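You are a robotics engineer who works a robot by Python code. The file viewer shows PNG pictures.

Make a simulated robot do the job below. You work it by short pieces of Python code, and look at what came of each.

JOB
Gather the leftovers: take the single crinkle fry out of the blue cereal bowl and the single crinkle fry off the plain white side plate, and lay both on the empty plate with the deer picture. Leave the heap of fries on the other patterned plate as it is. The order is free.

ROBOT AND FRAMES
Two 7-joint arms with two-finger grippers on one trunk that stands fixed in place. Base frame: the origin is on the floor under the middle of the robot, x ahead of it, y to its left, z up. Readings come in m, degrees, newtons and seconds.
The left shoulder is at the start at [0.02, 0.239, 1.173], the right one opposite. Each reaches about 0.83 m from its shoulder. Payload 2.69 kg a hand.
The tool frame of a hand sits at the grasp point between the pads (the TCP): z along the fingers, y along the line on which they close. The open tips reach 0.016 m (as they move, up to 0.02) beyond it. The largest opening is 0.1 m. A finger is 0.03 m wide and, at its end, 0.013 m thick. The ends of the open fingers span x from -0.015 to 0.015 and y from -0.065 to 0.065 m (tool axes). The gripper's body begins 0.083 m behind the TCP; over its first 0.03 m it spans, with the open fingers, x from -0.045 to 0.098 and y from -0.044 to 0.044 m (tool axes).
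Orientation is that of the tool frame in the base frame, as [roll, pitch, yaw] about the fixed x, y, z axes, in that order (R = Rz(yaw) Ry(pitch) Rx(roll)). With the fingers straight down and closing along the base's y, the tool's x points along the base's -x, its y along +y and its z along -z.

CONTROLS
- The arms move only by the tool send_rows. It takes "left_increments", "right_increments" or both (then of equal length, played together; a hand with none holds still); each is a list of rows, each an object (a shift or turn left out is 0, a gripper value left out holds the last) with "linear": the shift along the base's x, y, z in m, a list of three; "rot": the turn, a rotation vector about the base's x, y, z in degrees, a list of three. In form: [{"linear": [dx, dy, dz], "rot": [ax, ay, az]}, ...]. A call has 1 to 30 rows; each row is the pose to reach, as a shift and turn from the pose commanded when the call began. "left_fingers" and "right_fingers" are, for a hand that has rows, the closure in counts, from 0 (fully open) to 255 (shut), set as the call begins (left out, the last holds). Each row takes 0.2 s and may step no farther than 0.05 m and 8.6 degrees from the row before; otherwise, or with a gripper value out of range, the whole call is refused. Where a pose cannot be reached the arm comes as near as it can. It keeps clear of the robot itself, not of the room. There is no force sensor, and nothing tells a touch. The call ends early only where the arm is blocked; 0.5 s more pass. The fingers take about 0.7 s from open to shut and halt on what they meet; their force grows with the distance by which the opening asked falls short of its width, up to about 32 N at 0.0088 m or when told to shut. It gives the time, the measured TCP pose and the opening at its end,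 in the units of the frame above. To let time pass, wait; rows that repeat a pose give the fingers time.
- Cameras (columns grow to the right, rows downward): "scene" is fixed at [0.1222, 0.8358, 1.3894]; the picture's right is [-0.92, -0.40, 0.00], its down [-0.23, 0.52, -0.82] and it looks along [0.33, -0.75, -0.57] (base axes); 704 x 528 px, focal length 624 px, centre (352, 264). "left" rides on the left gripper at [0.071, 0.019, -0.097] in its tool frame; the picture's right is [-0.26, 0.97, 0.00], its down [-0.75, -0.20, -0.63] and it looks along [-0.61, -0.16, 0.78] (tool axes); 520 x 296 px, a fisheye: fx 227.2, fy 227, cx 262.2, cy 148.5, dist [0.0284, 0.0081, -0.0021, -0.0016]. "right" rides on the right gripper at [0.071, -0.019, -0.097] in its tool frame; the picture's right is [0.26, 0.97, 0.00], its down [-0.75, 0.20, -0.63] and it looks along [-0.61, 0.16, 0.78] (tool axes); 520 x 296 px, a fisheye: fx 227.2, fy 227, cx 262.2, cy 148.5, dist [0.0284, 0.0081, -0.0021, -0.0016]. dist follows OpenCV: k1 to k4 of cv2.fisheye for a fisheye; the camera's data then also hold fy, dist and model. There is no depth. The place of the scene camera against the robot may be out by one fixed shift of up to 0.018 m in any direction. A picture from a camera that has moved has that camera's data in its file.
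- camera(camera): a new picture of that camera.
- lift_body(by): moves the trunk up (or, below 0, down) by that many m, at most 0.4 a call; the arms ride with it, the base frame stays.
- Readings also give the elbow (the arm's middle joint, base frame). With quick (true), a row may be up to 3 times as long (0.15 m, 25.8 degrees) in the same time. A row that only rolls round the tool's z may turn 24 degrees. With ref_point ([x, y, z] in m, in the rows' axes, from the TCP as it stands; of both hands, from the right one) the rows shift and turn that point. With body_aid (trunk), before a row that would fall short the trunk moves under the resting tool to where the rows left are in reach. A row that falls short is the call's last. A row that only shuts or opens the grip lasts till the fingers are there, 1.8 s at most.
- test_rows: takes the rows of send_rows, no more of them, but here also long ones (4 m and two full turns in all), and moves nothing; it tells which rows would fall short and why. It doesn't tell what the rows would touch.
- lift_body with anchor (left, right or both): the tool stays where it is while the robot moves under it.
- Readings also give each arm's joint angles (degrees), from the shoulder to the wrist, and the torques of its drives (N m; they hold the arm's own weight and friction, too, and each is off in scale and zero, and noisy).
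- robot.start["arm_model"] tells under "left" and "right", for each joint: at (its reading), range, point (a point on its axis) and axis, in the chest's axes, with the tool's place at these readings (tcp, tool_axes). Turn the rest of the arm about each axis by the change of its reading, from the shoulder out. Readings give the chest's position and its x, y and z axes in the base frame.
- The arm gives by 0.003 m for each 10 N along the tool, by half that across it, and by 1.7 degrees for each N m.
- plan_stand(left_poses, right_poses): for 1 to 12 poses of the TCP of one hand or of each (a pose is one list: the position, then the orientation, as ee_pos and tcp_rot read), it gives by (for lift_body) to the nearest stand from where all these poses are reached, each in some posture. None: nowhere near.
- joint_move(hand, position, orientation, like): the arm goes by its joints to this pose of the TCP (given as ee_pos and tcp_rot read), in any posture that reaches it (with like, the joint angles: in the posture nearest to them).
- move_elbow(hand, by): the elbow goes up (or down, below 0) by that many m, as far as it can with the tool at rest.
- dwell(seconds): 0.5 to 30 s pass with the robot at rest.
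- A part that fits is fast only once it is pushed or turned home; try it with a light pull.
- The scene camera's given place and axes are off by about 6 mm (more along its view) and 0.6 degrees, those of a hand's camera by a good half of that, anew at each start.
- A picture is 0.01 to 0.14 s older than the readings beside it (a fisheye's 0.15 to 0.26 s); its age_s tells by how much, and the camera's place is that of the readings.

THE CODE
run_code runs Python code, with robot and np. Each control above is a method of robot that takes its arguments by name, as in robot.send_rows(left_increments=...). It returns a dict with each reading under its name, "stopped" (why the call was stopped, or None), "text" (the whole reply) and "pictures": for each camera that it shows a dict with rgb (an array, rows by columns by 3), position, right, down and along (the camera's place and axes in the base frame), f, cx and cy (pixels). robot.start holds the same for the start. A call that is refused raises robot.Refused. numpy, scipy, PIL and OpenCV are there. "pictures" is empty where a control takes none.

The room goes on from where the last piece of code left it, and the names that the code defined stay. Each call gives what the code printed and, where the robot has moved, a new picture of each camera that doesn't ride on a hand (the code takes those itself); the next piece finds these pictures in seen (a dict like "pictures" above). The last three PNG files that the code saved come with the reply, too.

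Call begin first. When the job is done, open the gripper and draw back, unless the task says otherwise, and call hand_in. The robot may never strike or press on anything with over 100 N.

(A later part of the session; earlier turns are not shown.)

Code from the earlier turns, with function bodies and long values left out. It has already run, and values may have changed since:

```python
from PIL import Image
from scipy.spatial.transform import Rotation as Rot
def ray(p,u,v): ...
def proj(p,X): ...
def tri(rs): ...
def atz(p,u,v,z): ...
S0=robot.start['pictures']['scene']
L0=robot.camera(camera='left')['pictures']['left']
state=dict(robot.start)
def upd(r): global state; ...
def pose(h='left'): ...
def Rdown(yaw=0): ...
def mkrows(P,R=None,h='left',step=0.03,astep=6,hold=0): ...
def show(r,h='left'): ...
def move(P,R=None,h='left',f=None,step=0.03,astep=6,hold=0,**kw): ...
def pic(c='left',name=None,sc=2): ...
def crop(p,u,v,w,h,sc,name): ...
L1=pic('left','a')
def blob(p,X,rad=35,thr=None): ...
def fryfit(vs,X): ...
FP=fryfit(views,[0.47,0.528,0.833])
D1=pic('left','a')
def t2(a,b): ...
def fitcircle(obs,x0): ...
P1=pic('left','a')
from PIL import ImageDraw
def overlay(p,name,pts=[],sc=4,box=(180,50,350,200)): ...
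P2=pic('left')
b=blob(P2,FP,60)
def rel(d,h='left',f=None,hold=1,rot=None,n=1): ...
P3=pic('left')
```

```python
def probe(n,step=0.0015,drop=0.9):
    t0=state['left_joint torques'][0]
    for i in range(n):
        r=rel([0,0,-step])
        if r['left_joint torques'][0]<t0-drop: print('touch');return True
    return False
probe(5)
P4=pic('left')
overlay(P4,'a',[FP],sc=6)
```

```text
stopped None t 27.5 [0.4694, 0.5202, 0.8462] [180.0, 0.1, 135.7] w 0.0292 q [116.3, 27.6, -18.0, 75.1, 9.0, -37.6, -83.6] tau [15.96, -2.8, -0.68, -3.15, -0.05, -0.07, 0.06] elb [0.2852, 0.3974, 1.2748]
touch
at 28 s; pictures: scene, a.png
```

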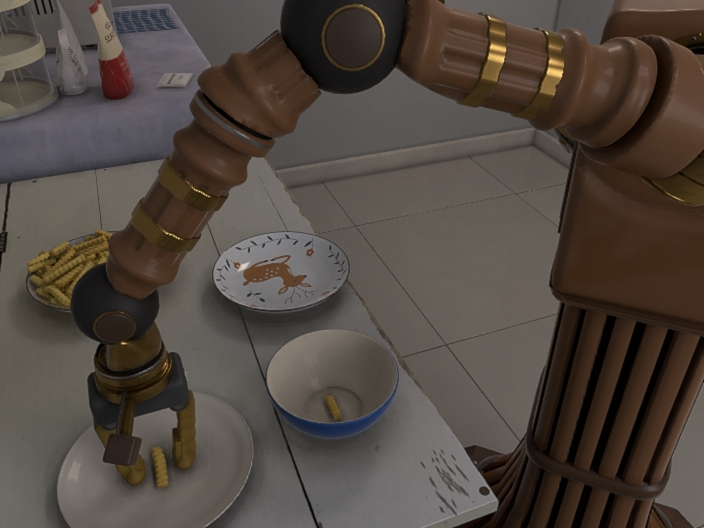

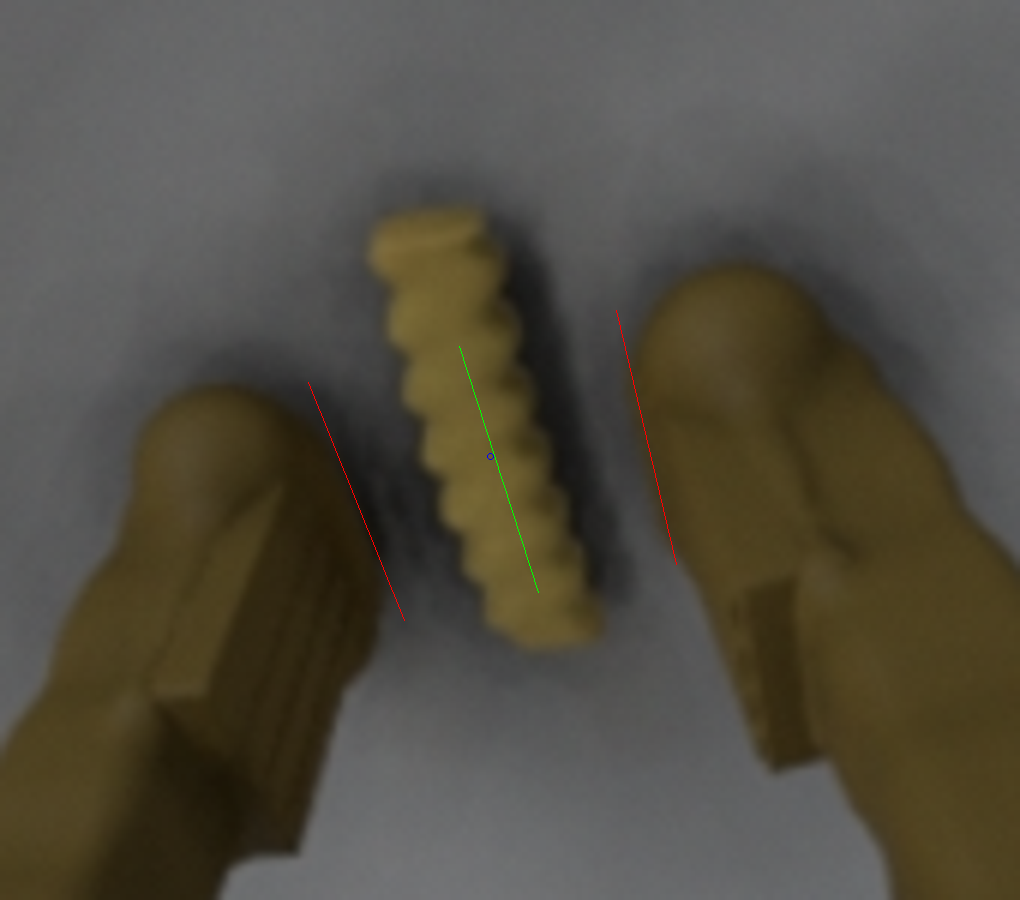

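```python
rel([0,0,0.002])
rel([0,0,0],f=238,hold=3)
P5=pic('left')
overlay(P5,'a',[FP],sc=6)
```

```text
stopped None t 28.0 [0.4693, 0.5203, 0.8463] [-179.9, 0.1, 135.7] w 0.0292 q [116.4, 27.5, -18.1, 75.2, 9.0, -37.6, -83.6] tau [18.2, -3.95, -1.4, -3.08, -0.13, -0.16, 0.02] elb [0.2852, 0.3974, 1.2748]
stopped None t 33.8 [0.4704, 0.5197, 0.8488] [-180.0, 0.0, 135.4] w 0.0061 q [116.6, 27.3, -18.3, 75.1, 8.7, -38.0, -83.7] tau [15.44, -3.14, -0.68, -2.59, -0.07, -0.01, 0.02] elb [0.2853, 0.3954, 1.274]
at 34 s; pictures: scene, a.png
```

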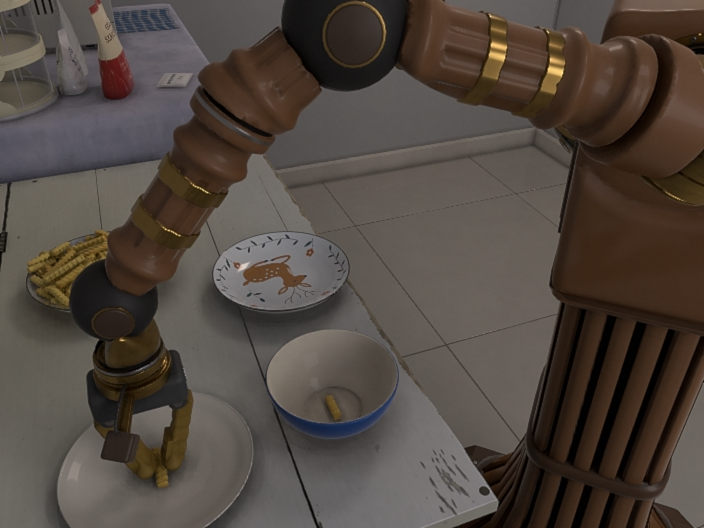

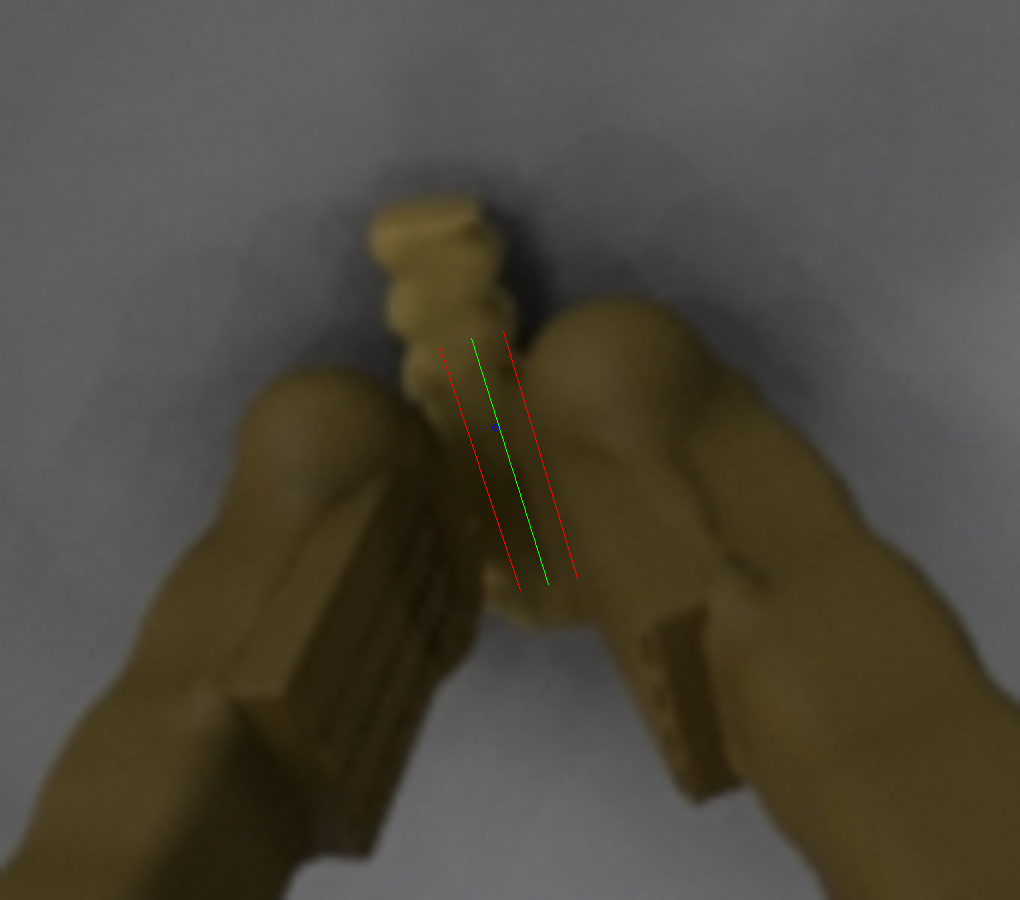

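```python
rel([0,0,0.02],n=4)
upd(robot.dwell(seconds=0.5))
P6=pic('left')
overlay(P6,'a',[FP],sc=6)
sc_=pic('scene');crop(sc_,160,445,120,120,6,'b')
```

```text
stopped None t 35.0 [0.4697, 0.5197, 0.8651] [-179.9, -0.1, 135.4] w 0.0061 q [119.6, 26.7, -19.4, 76.7, 8.1, -39.0, -83.3] tau [18.21, -4.56, -1.27, -3.5, -0.14, -0.15, 0.03] elb [0.2805, 0.3937, 1.29]
b origin 100 385 scale 6
at 36 s; pictures: scene, a.png, b.png
```

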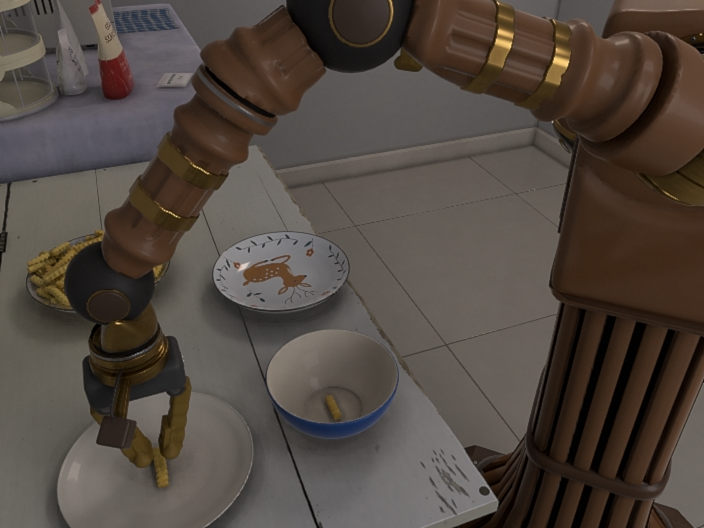

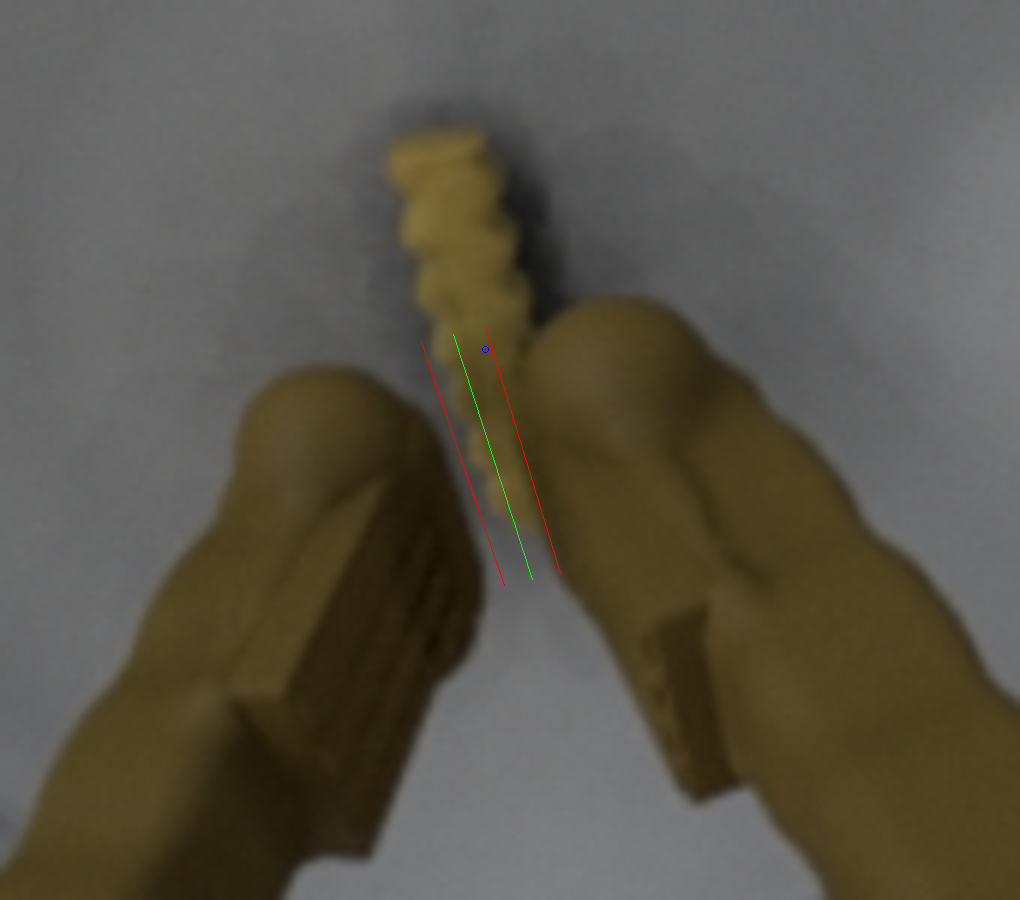

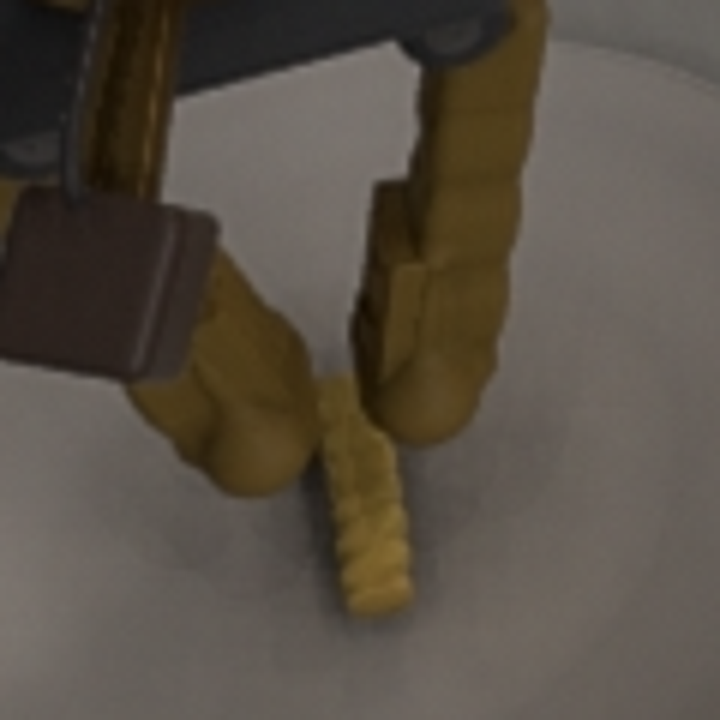

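```python
camT=dict(position=np.array([0.071,0.019,-0.097]),f=227.2,fy=227.0,cx=262.2,cy=148.5,dist=L0['dist'],model='fisheye')
P,R=pose()
p=pic('left'); P,R=pose()
for k in('right','down','along'): camT[k]=R.inv().apply(p[k])
print(R.inv().apply(p['position']-P),camT)
def atx(u,v,x):
    o,d=ray(camT,u,v);t=(x-o[0])/d[0];return o+d*t,t
for nm,(u,v,r) in dict(l29=(215,465,80),r29=(735,360,97),l6=(320,447,82),r6=(617,390,93)).items():
    X,t=atx(180+u/6-.5,50+v/6-.5,0.0085);print(nm,X,'rad',r/6/227*t)
for nm,(u,v) in dict(lopen=(331,290),ropen=(727,204),lshut=(479,248),rshut=(551,235)).items():
    print(nm,atx(u/2-.5,v/2-.5,0.0085)[0])
for x in (0.015,0.02,0.025):
    print('pivot',atx(323/2,545/2,x)[0],atx(725/2,510/2,x)[0])
crop(D1,262,130,120,100,8,'a')
crop(L1,262,130,280,120,4,'b')
crop(S0,355,170,120,150,6,'c')
```

```text
[ 0.0717  0.0193 -0.0989] {'position': array([ 0.071,  0.019, -0.097]), 'f': 227.2, 'fy': 227.0, 'cx': 262.2, 'cy': 148.5, 'dist': array([ 0.0284,  0.0081, -0.0021, -0.0016]), 'model': 'fisheye', 'right': array([-0.2588,  0.966 , -0.    ]), 'down': array([-0.7504, -0.201 , -0.6298]), 'along': array([-0.6083, -0.1628,  0.7767])}
l29 [ 0.0085 -0.0259  0.0116] rad 0.007817286208532115
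r29 [0.0085 0.0243 0.009 ] rad 0.008769270690005292
l6 [ 0.0085 -0.0148  0.0102] rad 0.007742851405344182
r6 [0.0085 0.0134 0.0082] rad 0.008363673236273734
lopen [ 0.0085 -0.0592  0.0063]
ropen [0.0085 0.0572 0.0046]
lshut [ 0.0085 -0.0111  0.0091]
rshut [0.0085 0.0094 0.0073]
pivot [ 0.015  -0.0277 -0.0753] [ 0.015   0.0297 -0.0755]
pivot [ 0.02   -0.0235 -0.0772] [ 0.02    0.0287 -0.0775]
pivot [ 0.025  -0.0194 -0.0792] [ 0.025   0.0278 -0.0794]
a origin 202 80 scale 8
b origin 122 70 scale 4
c origin 295 95 scale 6
at 36 s; pictures: a.png, b.png, c.png
```

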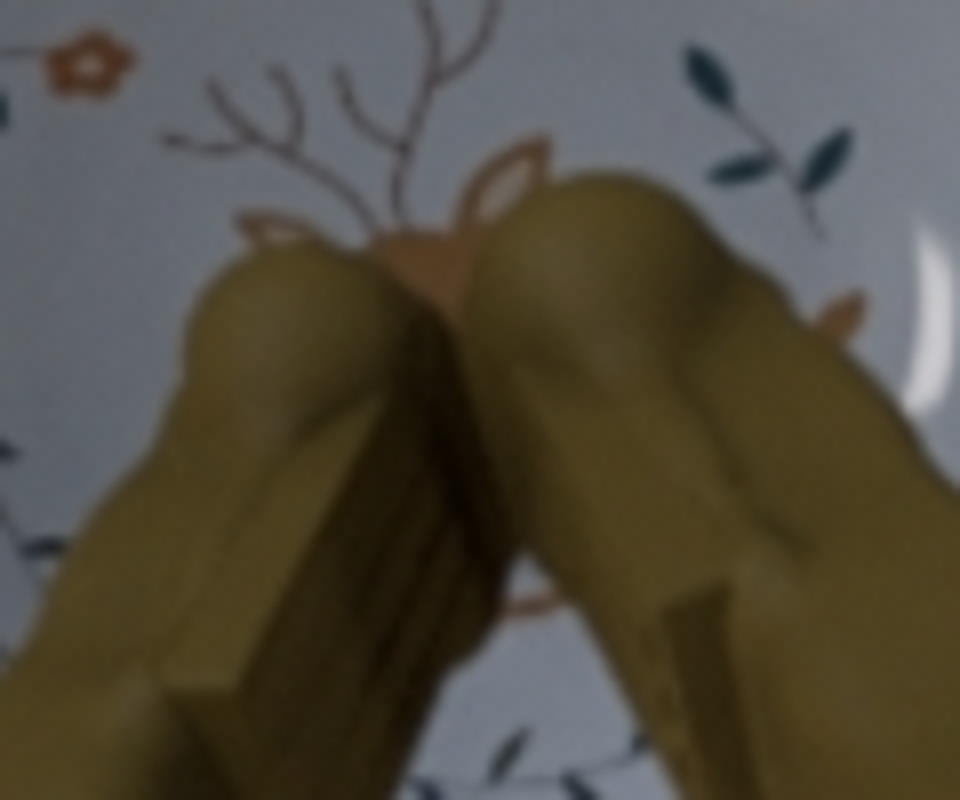

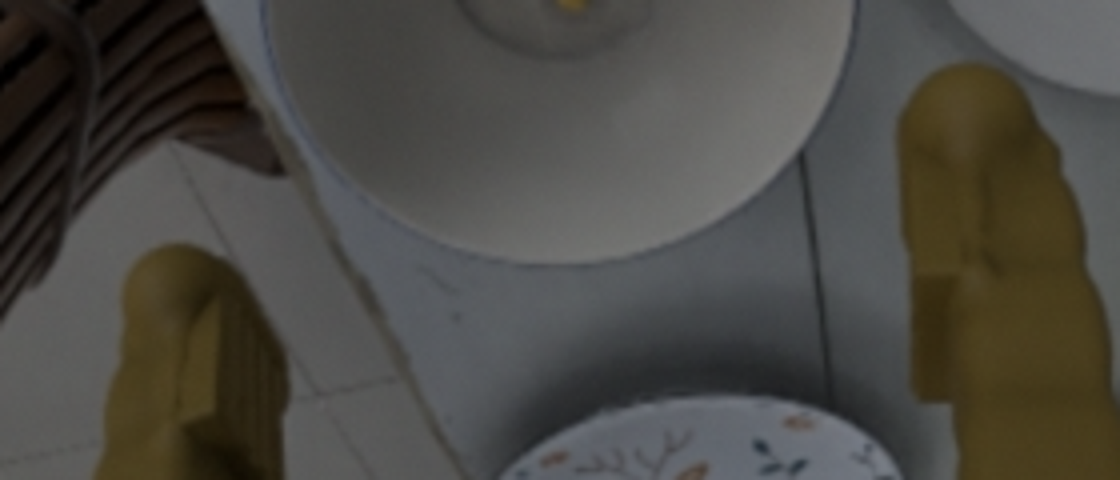

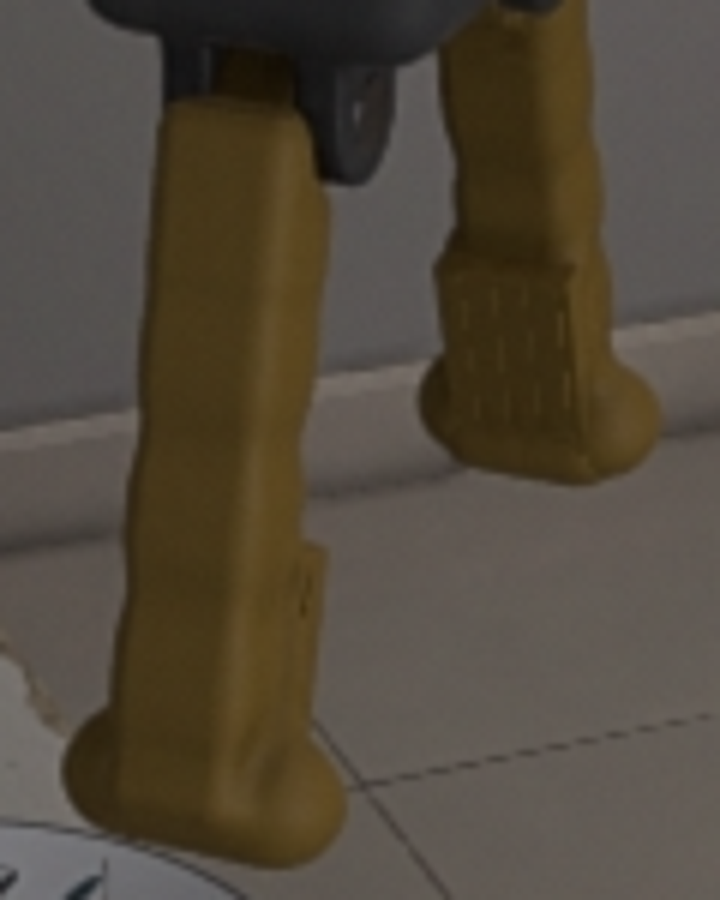

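```python
move([0.46,0.52,1.0],Rdown(-44.6))
o,d=ray(S0,300,90)
T=o+d*0.27
xa=-d; za=np.array([0,0,-1.])-xa*(-xa[2]); za/=np.linalg.norm(za); ya=np.cross(za,xa)
Rv=Rot.from_matrix(np.c_[xa,ya,za]);print(T,Rv.as_euler('xyz',degrees=True),za)
print(robot.test_rows(left_increments=mkrows(T,Rv))['text'])
```

```text
stopped None t 37.1 [0.4598, 0.5207, 0.9991] [-180.0, 0.1, 135.4] w 0.0061 q [138.1, 21.5, -27.8, 82.5, 6.0, -50.7, -82.9] tau [16.0, -6.56, -0.92, -4.46, -0.11, -0.16, 0.05] elb [0.236, 0.3716, 1.3763]
[0.2432 0.6111 1.3011] [180.     -19.0827 118.3037] [-0.155   0.2878 -0.945 ]
every row is in reach
at 37 s; pictures: scene
```

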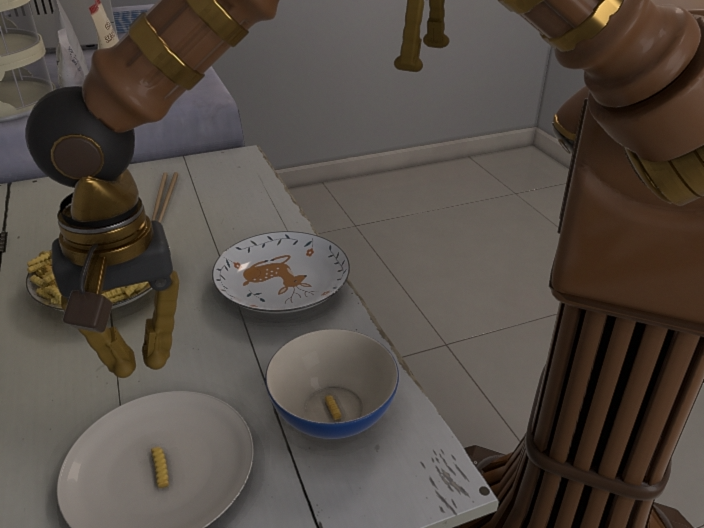

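```python
o,d=ray(S0,290,150)
T=o+d*0.31
xa=-d; za=np.array([0,0,-1.])-xa*(-xa[2]); za/=np.linalg.norm(za); ya=np.cross(za,xa)
Rv=Rot.from_matrix(np.c_[xa,ya,za]);print(T)
t=robot.test_rows(left_increments=mkrows(T,Rv))['text'];print(t)
if 'every row' in t:
    move(T,Rv,hold=1); upd(robot.dwell(seconds=0.5))
    SV=pic('scene'); c=proj(SV,T); crop(SV,c[0],c[1],130,130,8,'a')
```

```text
[0.2617 0.59   1.2621]
every row is in reach
stopped None t 40.3 [0.2611, 0.5894, 1.2648] [179.9, -24.2, 119.7] w 0.0061 q [162.4, -1.4, -60.9, 92.1, -4.6, -67.9, -116.8] tau [9.35, -5.68, -2.77, -4.9, -0.52, 0.24, 0.05] elb [0.1306, 0.2548, 1.4777]
a origin 224 84 scale 8
at 41 s; pictures: scene, a.png
```

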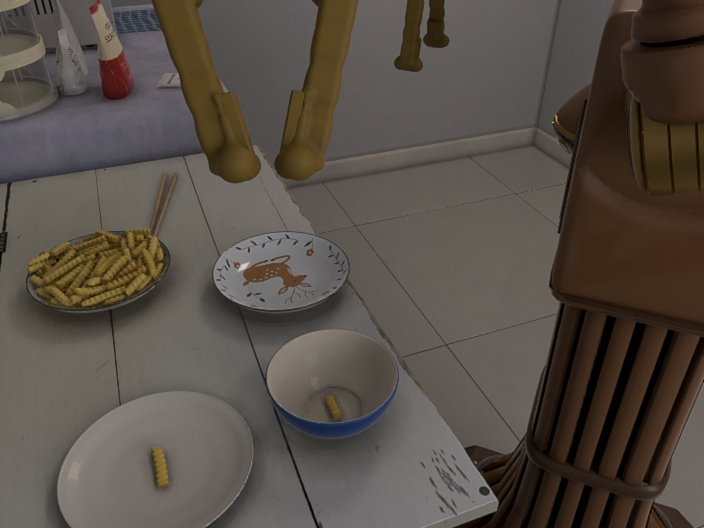

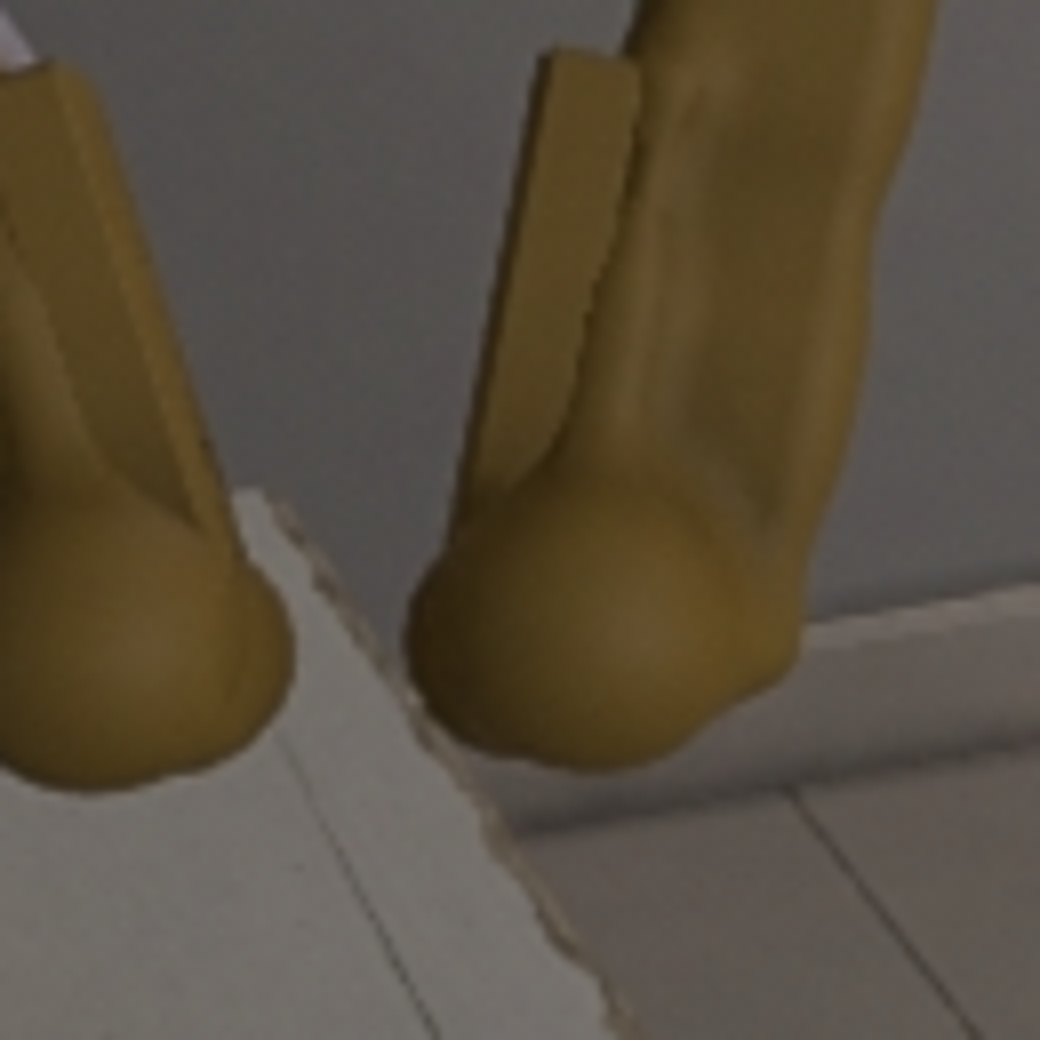

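```python
move([0.4684,0.5198,1.0],Rdown(-44.6),f=210)
move([0.4680,0.5205,0.89],Rdown(-44.6),hold=1,step=0.02)
move([0.4680,0.5205,0.862],Rdown(-44.6),hold=1,step=0.01); upd(robot.dwell(seconds=0.5))
P7=pic('left')
overlay(P7,'a',[FP],sc=6)
print(state['left_ee_pos'])
```

```text
stopped None t 43.8 [0.4688, 0.5207, 0.9995] [179.8, -0.2, 135.3] w 0.0175 q [131.6, 14.3, -36.2, 79.6, 22.8, -54.3, -92.9] tau [17.43, -4.32, -2.52, -3.85, 0.03, 0.01, -0.05] elb [0.2657, 0.3361, 1.3603]
stopped None t 45.6 [0.4701, 0.5221, 0.8897] [-179.8, 0.2, 135.3] w 0.0175 q [119.3, 18.9, -30.2, 77.9, 27.1, -43.7, -95.8] tau [17.77, -3.39, -2.3, -3.11, 0.03, 0.03, -0.02] elb [0.2922, 0.3575, 1.2975]
stopped None t 46.8 [0.4665, 0.5166, 0.8617] [179.9, -0.1, 135.6] w 0.0175 q [116.0, 19.6, -28.1, 77.7, 27.6, -40.3, -95.5] tau [17.62, -2.67, -2.53, -3.4, -0.14, -0.09, 0.03] elb [0.3013, 0.3618, 1.2837]
[0.4661, 0.5169, 0.8617]
at 47 s; pictures: scene, a.png
```

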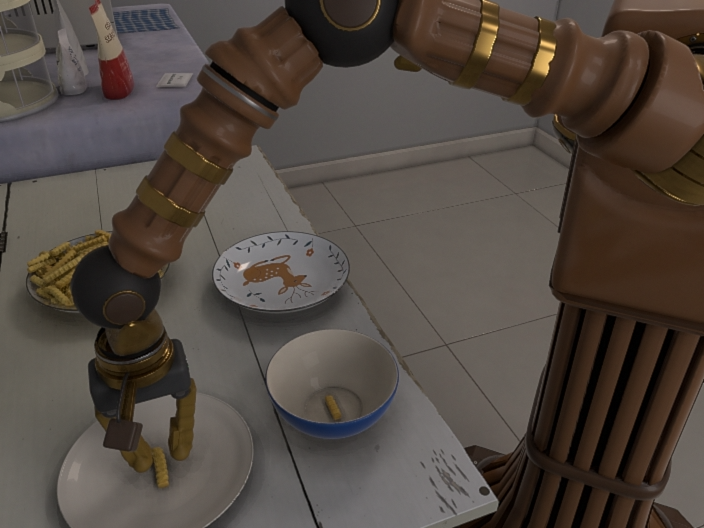

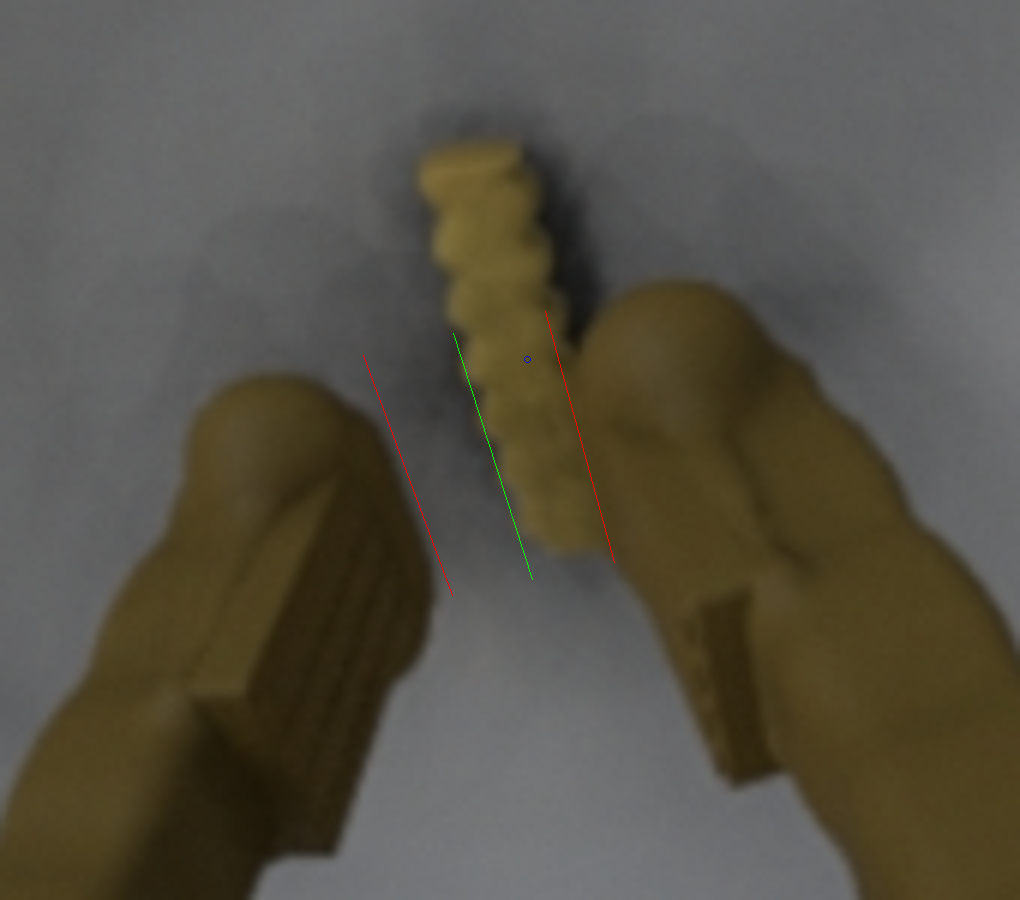

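```python
rel([0.002,0.003,-0.004])
rel([0,0,-0.004])
P8=pic('left')
overlay(P8,'a',[FP],sc=6)
```

```text
stopped None t 48.0 [0.469, 0.5215, 0.8593] [-180.0, -0.1, 135.5] w 0.0175 q [115.2, 20.1, -28.0, 76.4, 27.5, -40.9, -95.5] tau [17.68, -2.64, -2.44, -3.57, -0.08, -0.1, 0.0] elb [0.298, 0.3635, 1.2787]
stopped None t 48.5 [0.4678, 0.5209, 0.855] [179.9, -0.1, 135.5] w 0.0175 q [114.6, 20.3, -27.6, 76.1, 27.5, -40.5, -95.5] tau [17.89, -2.69, -2.25, -3.57, -0.03, 0.04, 0.01] elb [0.3019, 0.3618, 1.2745]
at 49 s; pictures: scene, a.png
```

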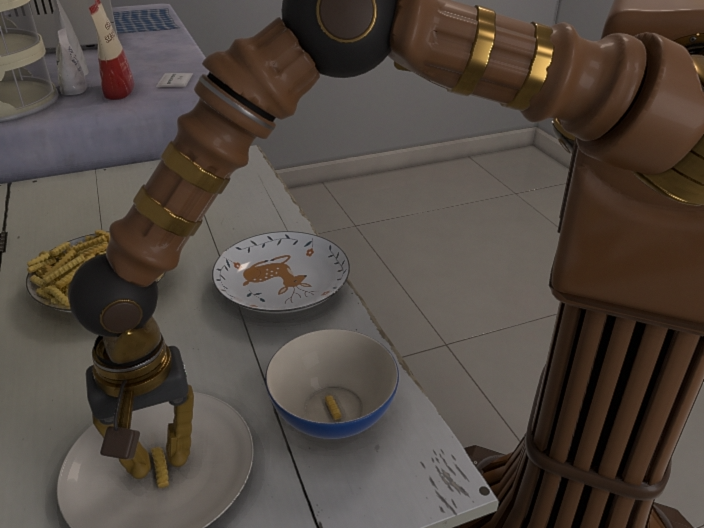

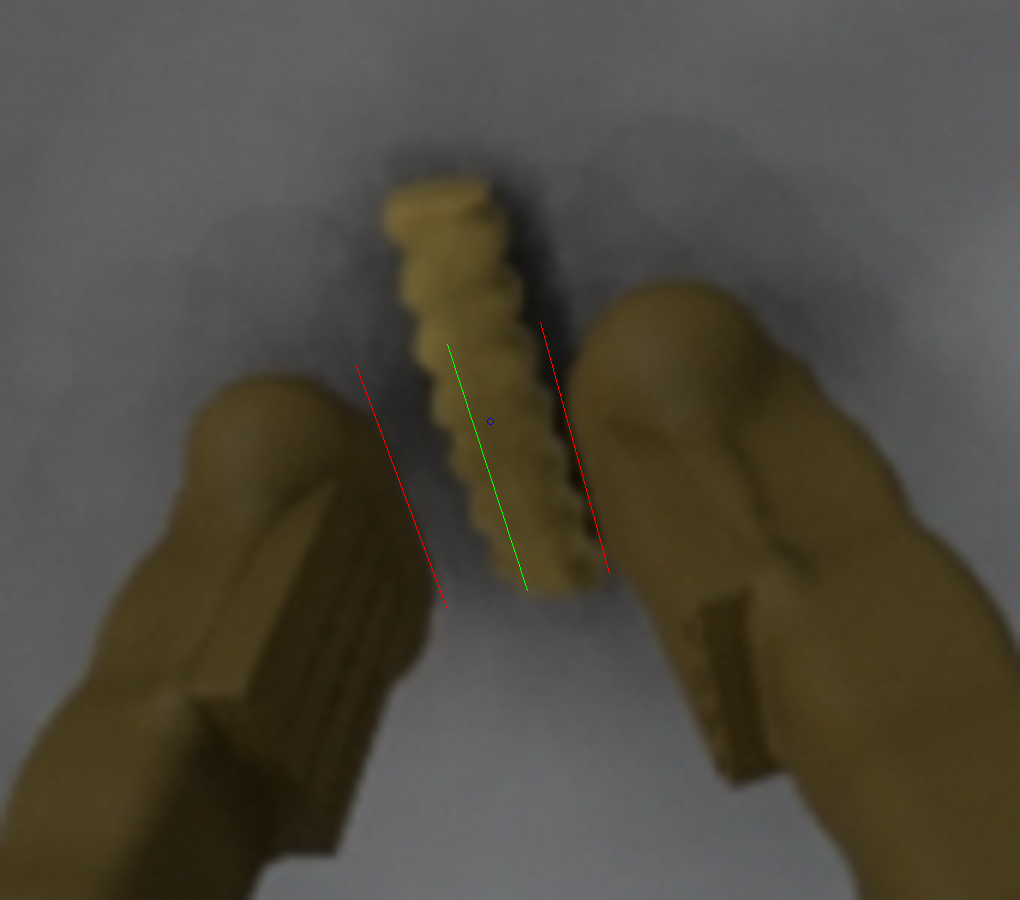

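```python
rel([0,0,-0.004])
probe(7,drop=1.0)
P9=pic('left')
overlay(P9,'a',[FP],sc=6)
```

```text
stopped None t 49.2 [0.469, 0.5203, 0.8508] [179.9, -0.1, 135.5] w 0.0175 q [114.1, 20.5, -27.3, 75.8, 27.6, -40.3, -95.5] tau [17.68, -2.64, -2.3, -3.45, -0.09, 0.02, -0.04] elb [0.3024, 0.3684, 1.2723]
stopped None t 49.8 [0.4677, 0.523, 0.8474] [179.9, -0.1, 135.5] w 0.0175 q [113.7, 20.7, -27.2, 75.5, 27.6, -40.2, -95.6] tau [17.9, -2.75, -2.49, -3.05, -0.07, 0.0, -0.01] elb [0.2999, 0.3647, 1.2704]
stopped None t 50.4 [0.4674, 0.5214, 0.8467] [179.9, -0.1, 135.5] w 0.0175 q [113.6, 20.7, -27.1, 75.5, 27.6, -40.1, -95.6] tau [17.76, -2.59, -2.36, -3.43, -0.03, 0.02, -0.03] elb [0.3, 0.3649, 1.2687]
stopped None t 51.0 [0.4675, 0.5212, 0.8465] [179.9, -0.1, 135.5] w 0.0175 q [113.4, 20.8, -27.0, 75.4, 27.6, -40.0, -95.6] tau [17.67, -2.55, -2.24, -3.36, -0.03, 0.02, 0.0] elb [0.3035, 0.3657, 1.2676]
stopped None t 51.6 [0.4673, 0.5221, 0.8455] [179.9, -0.1, 135.5] w 0.0175 q [113.2, 20.8, -26.9, 75.3, 27.6, -39.8, -95.5] tau [17.52, -3.34, -1.85, -2.96, 0.03, -0.1, 0.02] elb [0.3034, 0.3652, 1.2652]
stopped None t 52.1 [0.4673, 0.522, 0.8455] [179.9, -0.1, 135.5] w 0.0175 q [113.2, 20.8, -26.9, 75.3, 27.6, -39.8, -95.5] tau [16.64, -2.4, -1.88, -2.81, 0.02, -0.08, -0.02] elb [0.3034, 0.3652, 1.2652]
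touch
at 52 s; pictures: scene, a.png
```

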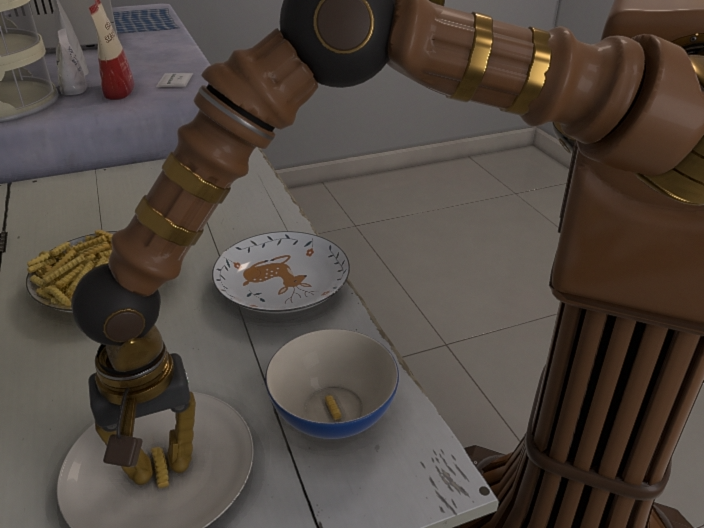

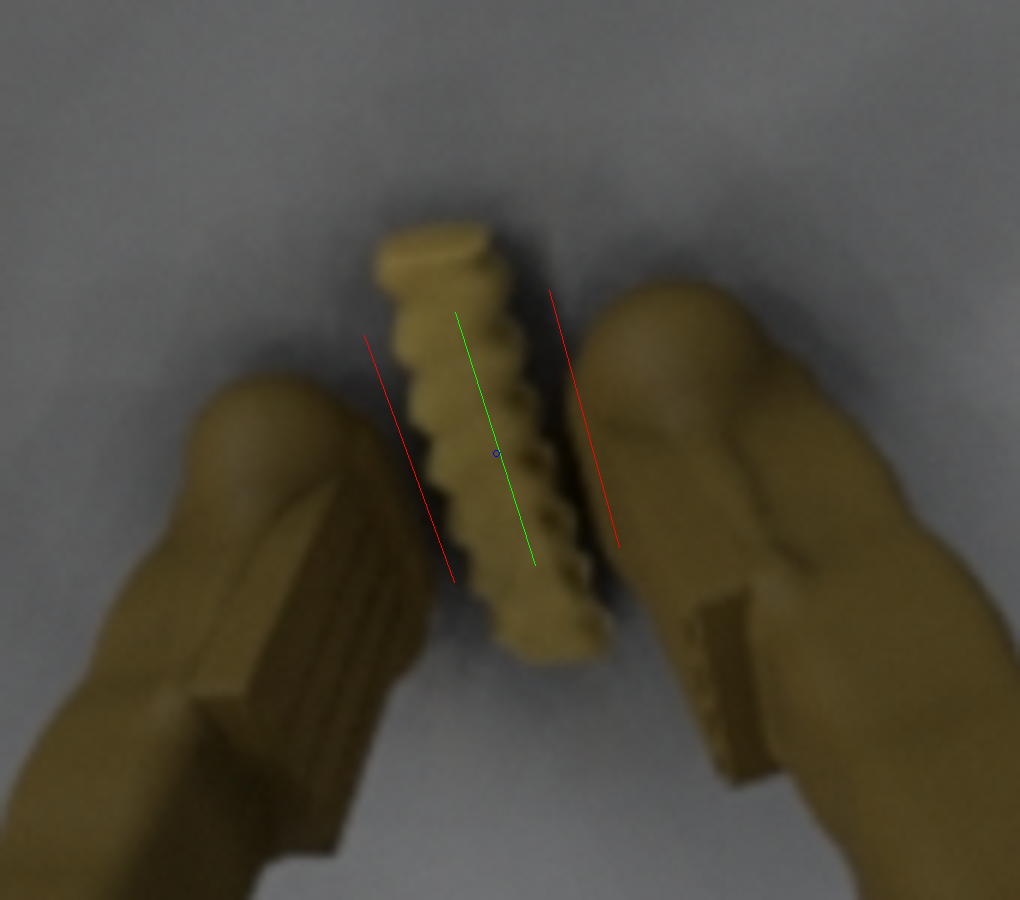

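```python
rel([0,0,-0.001],f=238,hold=0,n=4)
Q1=pic('left')
overlay(Q1,'a',[FP],sc=6)
rel([0,0,0.012],n=3)
Q2=pic('left')
overlay(Q2,'b',[FP],sc=6)
```

```text
stopped None t 53.5 [0.4692, 0.5235, 0.8494] [179.6, -0.1, 135.3] w 0.003 q [113.6, 20.7, -27.1, 75.2, 27.5, -39.9, -95.5] tau [11.28, -1.33, -0.21, 0.59, 0.05, -0.45, -0.04] elb [0.3042, 0.3675, 1.2655]
stopped None t 54.8 [0.4678, 0.523, 0.8543] [179.6, 0.0, 135.3] w 0.0057 q [114.9, 20.6, -27.3, 76.5, 27.1, -39.8, -95.6] tau [18.66, -3.6, -2.47, -3.1, -0.06, 0.04, -0.01] elb [0.3024, 0.3656, 1.2749]
at 55 s; pictures: scene, a.png, b.png
```

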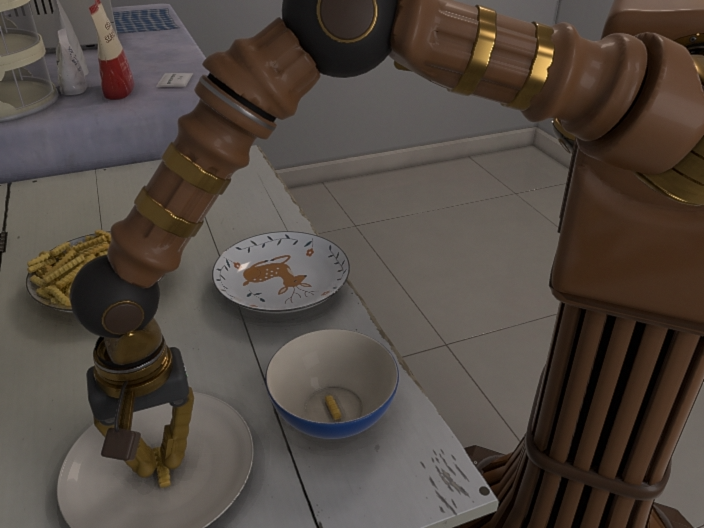

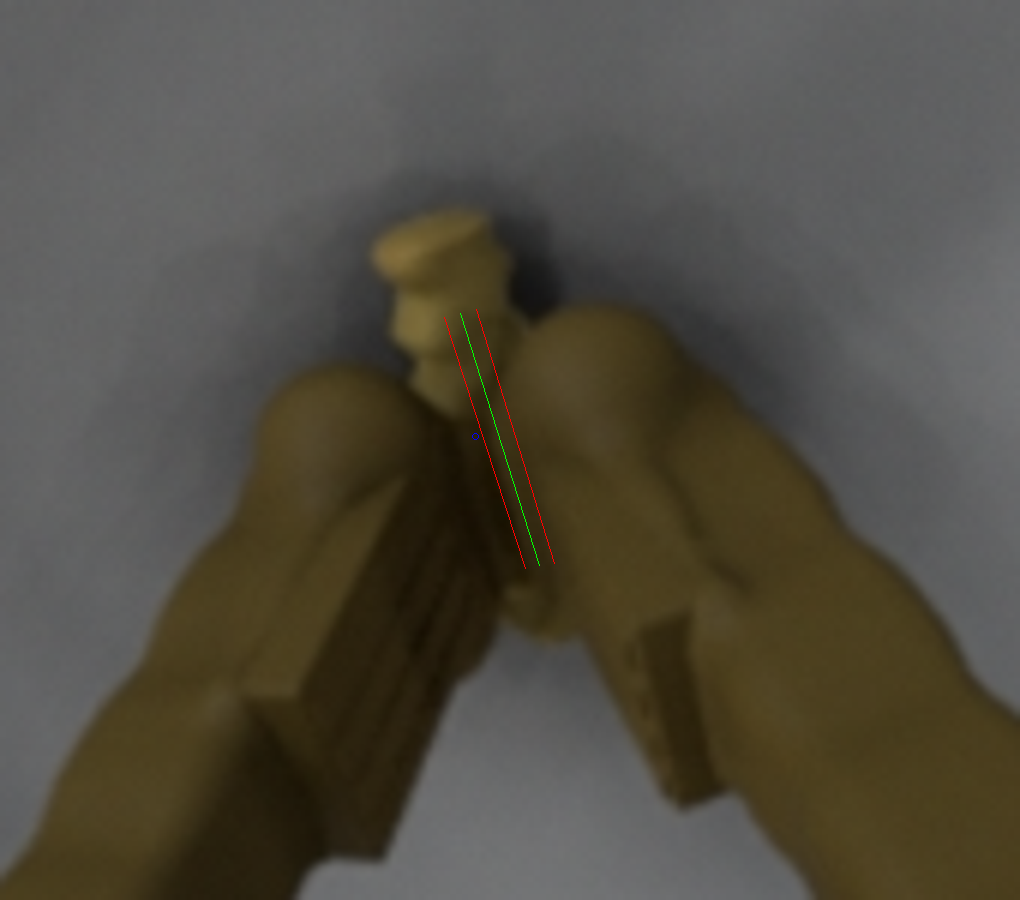

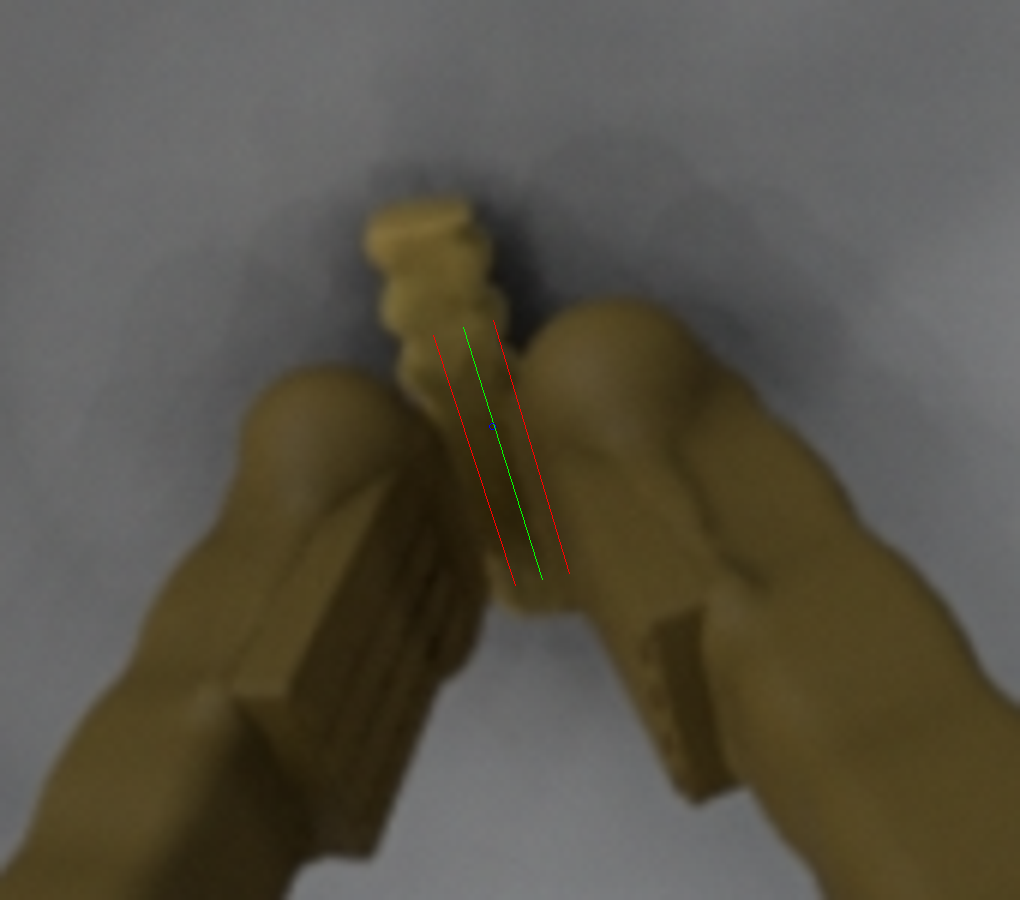

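```python
rel([0,0,0.04],f=200,n=4)
move([0.4684,0.5205,0.90],Rdown(45.4),f=85,hold=1); upd(robot.dwell(seconds=0.5))
B1=pic('left')
overlay(B1,'a',[FP],sc=5,box=(160,30,370,190))
move([0.4684,0.5205,0.868],Rdown(45.4),hold=1,step=0.01); upd(robot.dwell(seconds=0.5))
B2=pic('left')
overlay(B2,'b',[FP],sc=5,box=(160,30,370,190))
```

```text
stopped None t 56.1 [0.4688, 0.5197, 0.8942] [179.7, 0.0, 135.3] w 0.0219 q [120.2, 18.3, -30.6, 79.0, 27.0, -43.2, -95.7] tau [18.55, -4.2, -2.95, -3.18, -0.16, -0.12, 0.04] elb [0.291, 0.3555, 1.3028]
stopped None t 59.9 [0.4674, 0.523, 0.8999] [179.8, 0.0, -134.4] w 0.0665 q [113.1, 8.8, -45.1, 78.7, 50.6, -52.6, -18.8] tau [17.98, -2.85, -5.31, -2.48, -0.01, -0.15, 0.05] elb [0.3162, 0.3078, 1.2754]
stopped None t 61.6 [0.468, 0.5193, 0.8681] [-179.6, 0.1, -134.7] w 0.0665 q [110.0, 10.3, -42.2, 77.5, 51.9, -49.3, -19.4] tau [18.14, -1.36, -4.6, -2.28, 0.03, -0.01, -0.06] elb [0.3221, 0.3164, 1.2586]
at 62 s; pictures: scene, a.png, b.png
```

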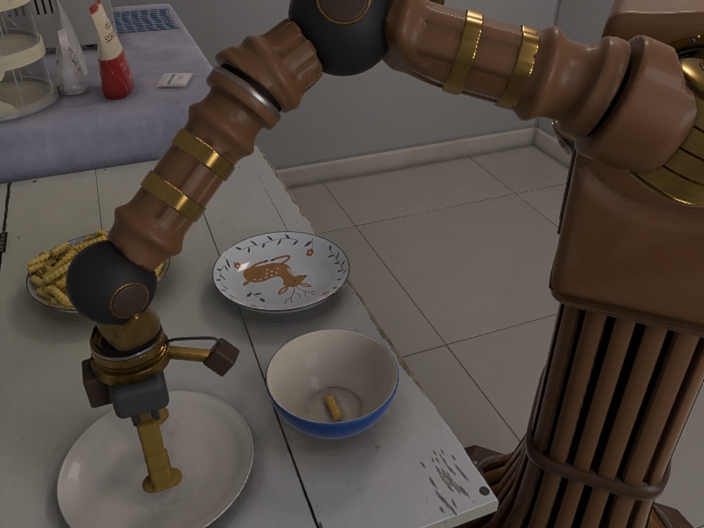

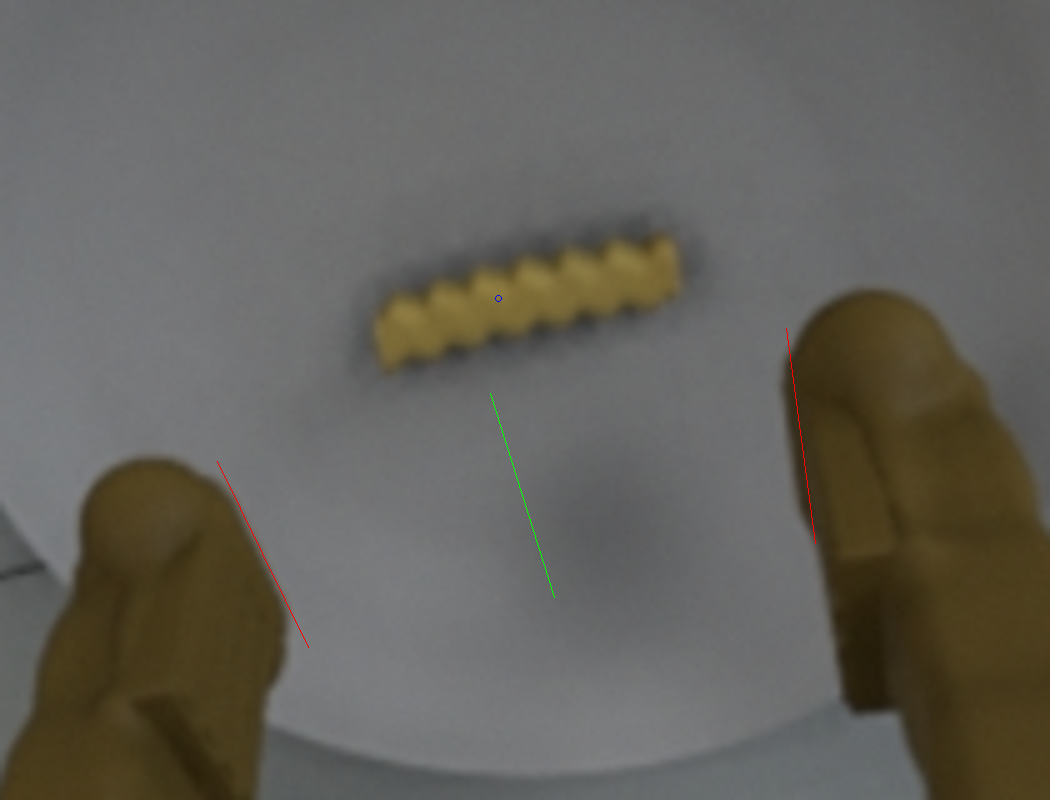

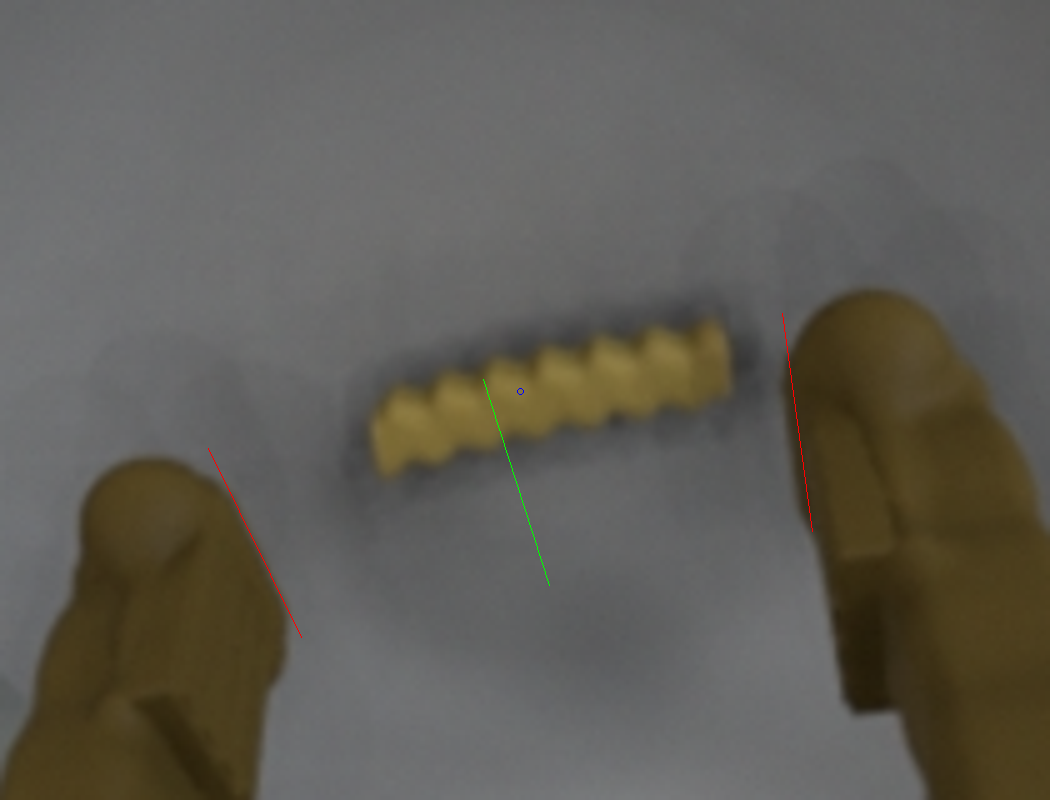

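```python
a=atz(B2,160+375/5,30+440/5,0.830);b=atz(B2,160+730/5,30+360/5,0.830);print(a,b,(a+b)/2,np.linalg.norm(a-b),np.degrees(np.arctan2(*(b-a)[1::-1])))
rel([-0.003,0.003,-0.008],rot=[0,0,0],n=2)
rel([0,0,-0.006],n=2)
B3=pic('left')
overlay(B3,'a',[(a+b)/2],sc=5,box=(160,30,370,190))
```

```text
[0.4854 0.5067 0.83  ] [0.4496 0.5417 0.83  ] [0.4675 0.5242 0.83  ] 0.05008442137376709 135.6369720304319
stopped None t 62.9 [0.4652, 0.5215, 0.8587] [-179.7, 0.2, -134.6] w 0.0665 q [109.3, 11.1, -41.6, 77.4, 52.1, -48.4, -20.1] tau [18.04, -1.54, -4.34, -1.96, 0.02, -0.01, -0.06] elb [0.3206, 0.3206, 1.257]
stopped None t 63.6 [0.4649, 0.5217, 0.8548] [-179.7, 0.2, -134.6] w 0.0665 q [108.7, 11.4, -41.2, 77.0, 52.3, -48.0, -20.1] tau [18.22, -1.59, -4.21, -2.63, 0.03, -0.01, -0.05] elb [0.3244, 0.3196, 1.2504]
at 64 s; pictures: scene, a.png
```

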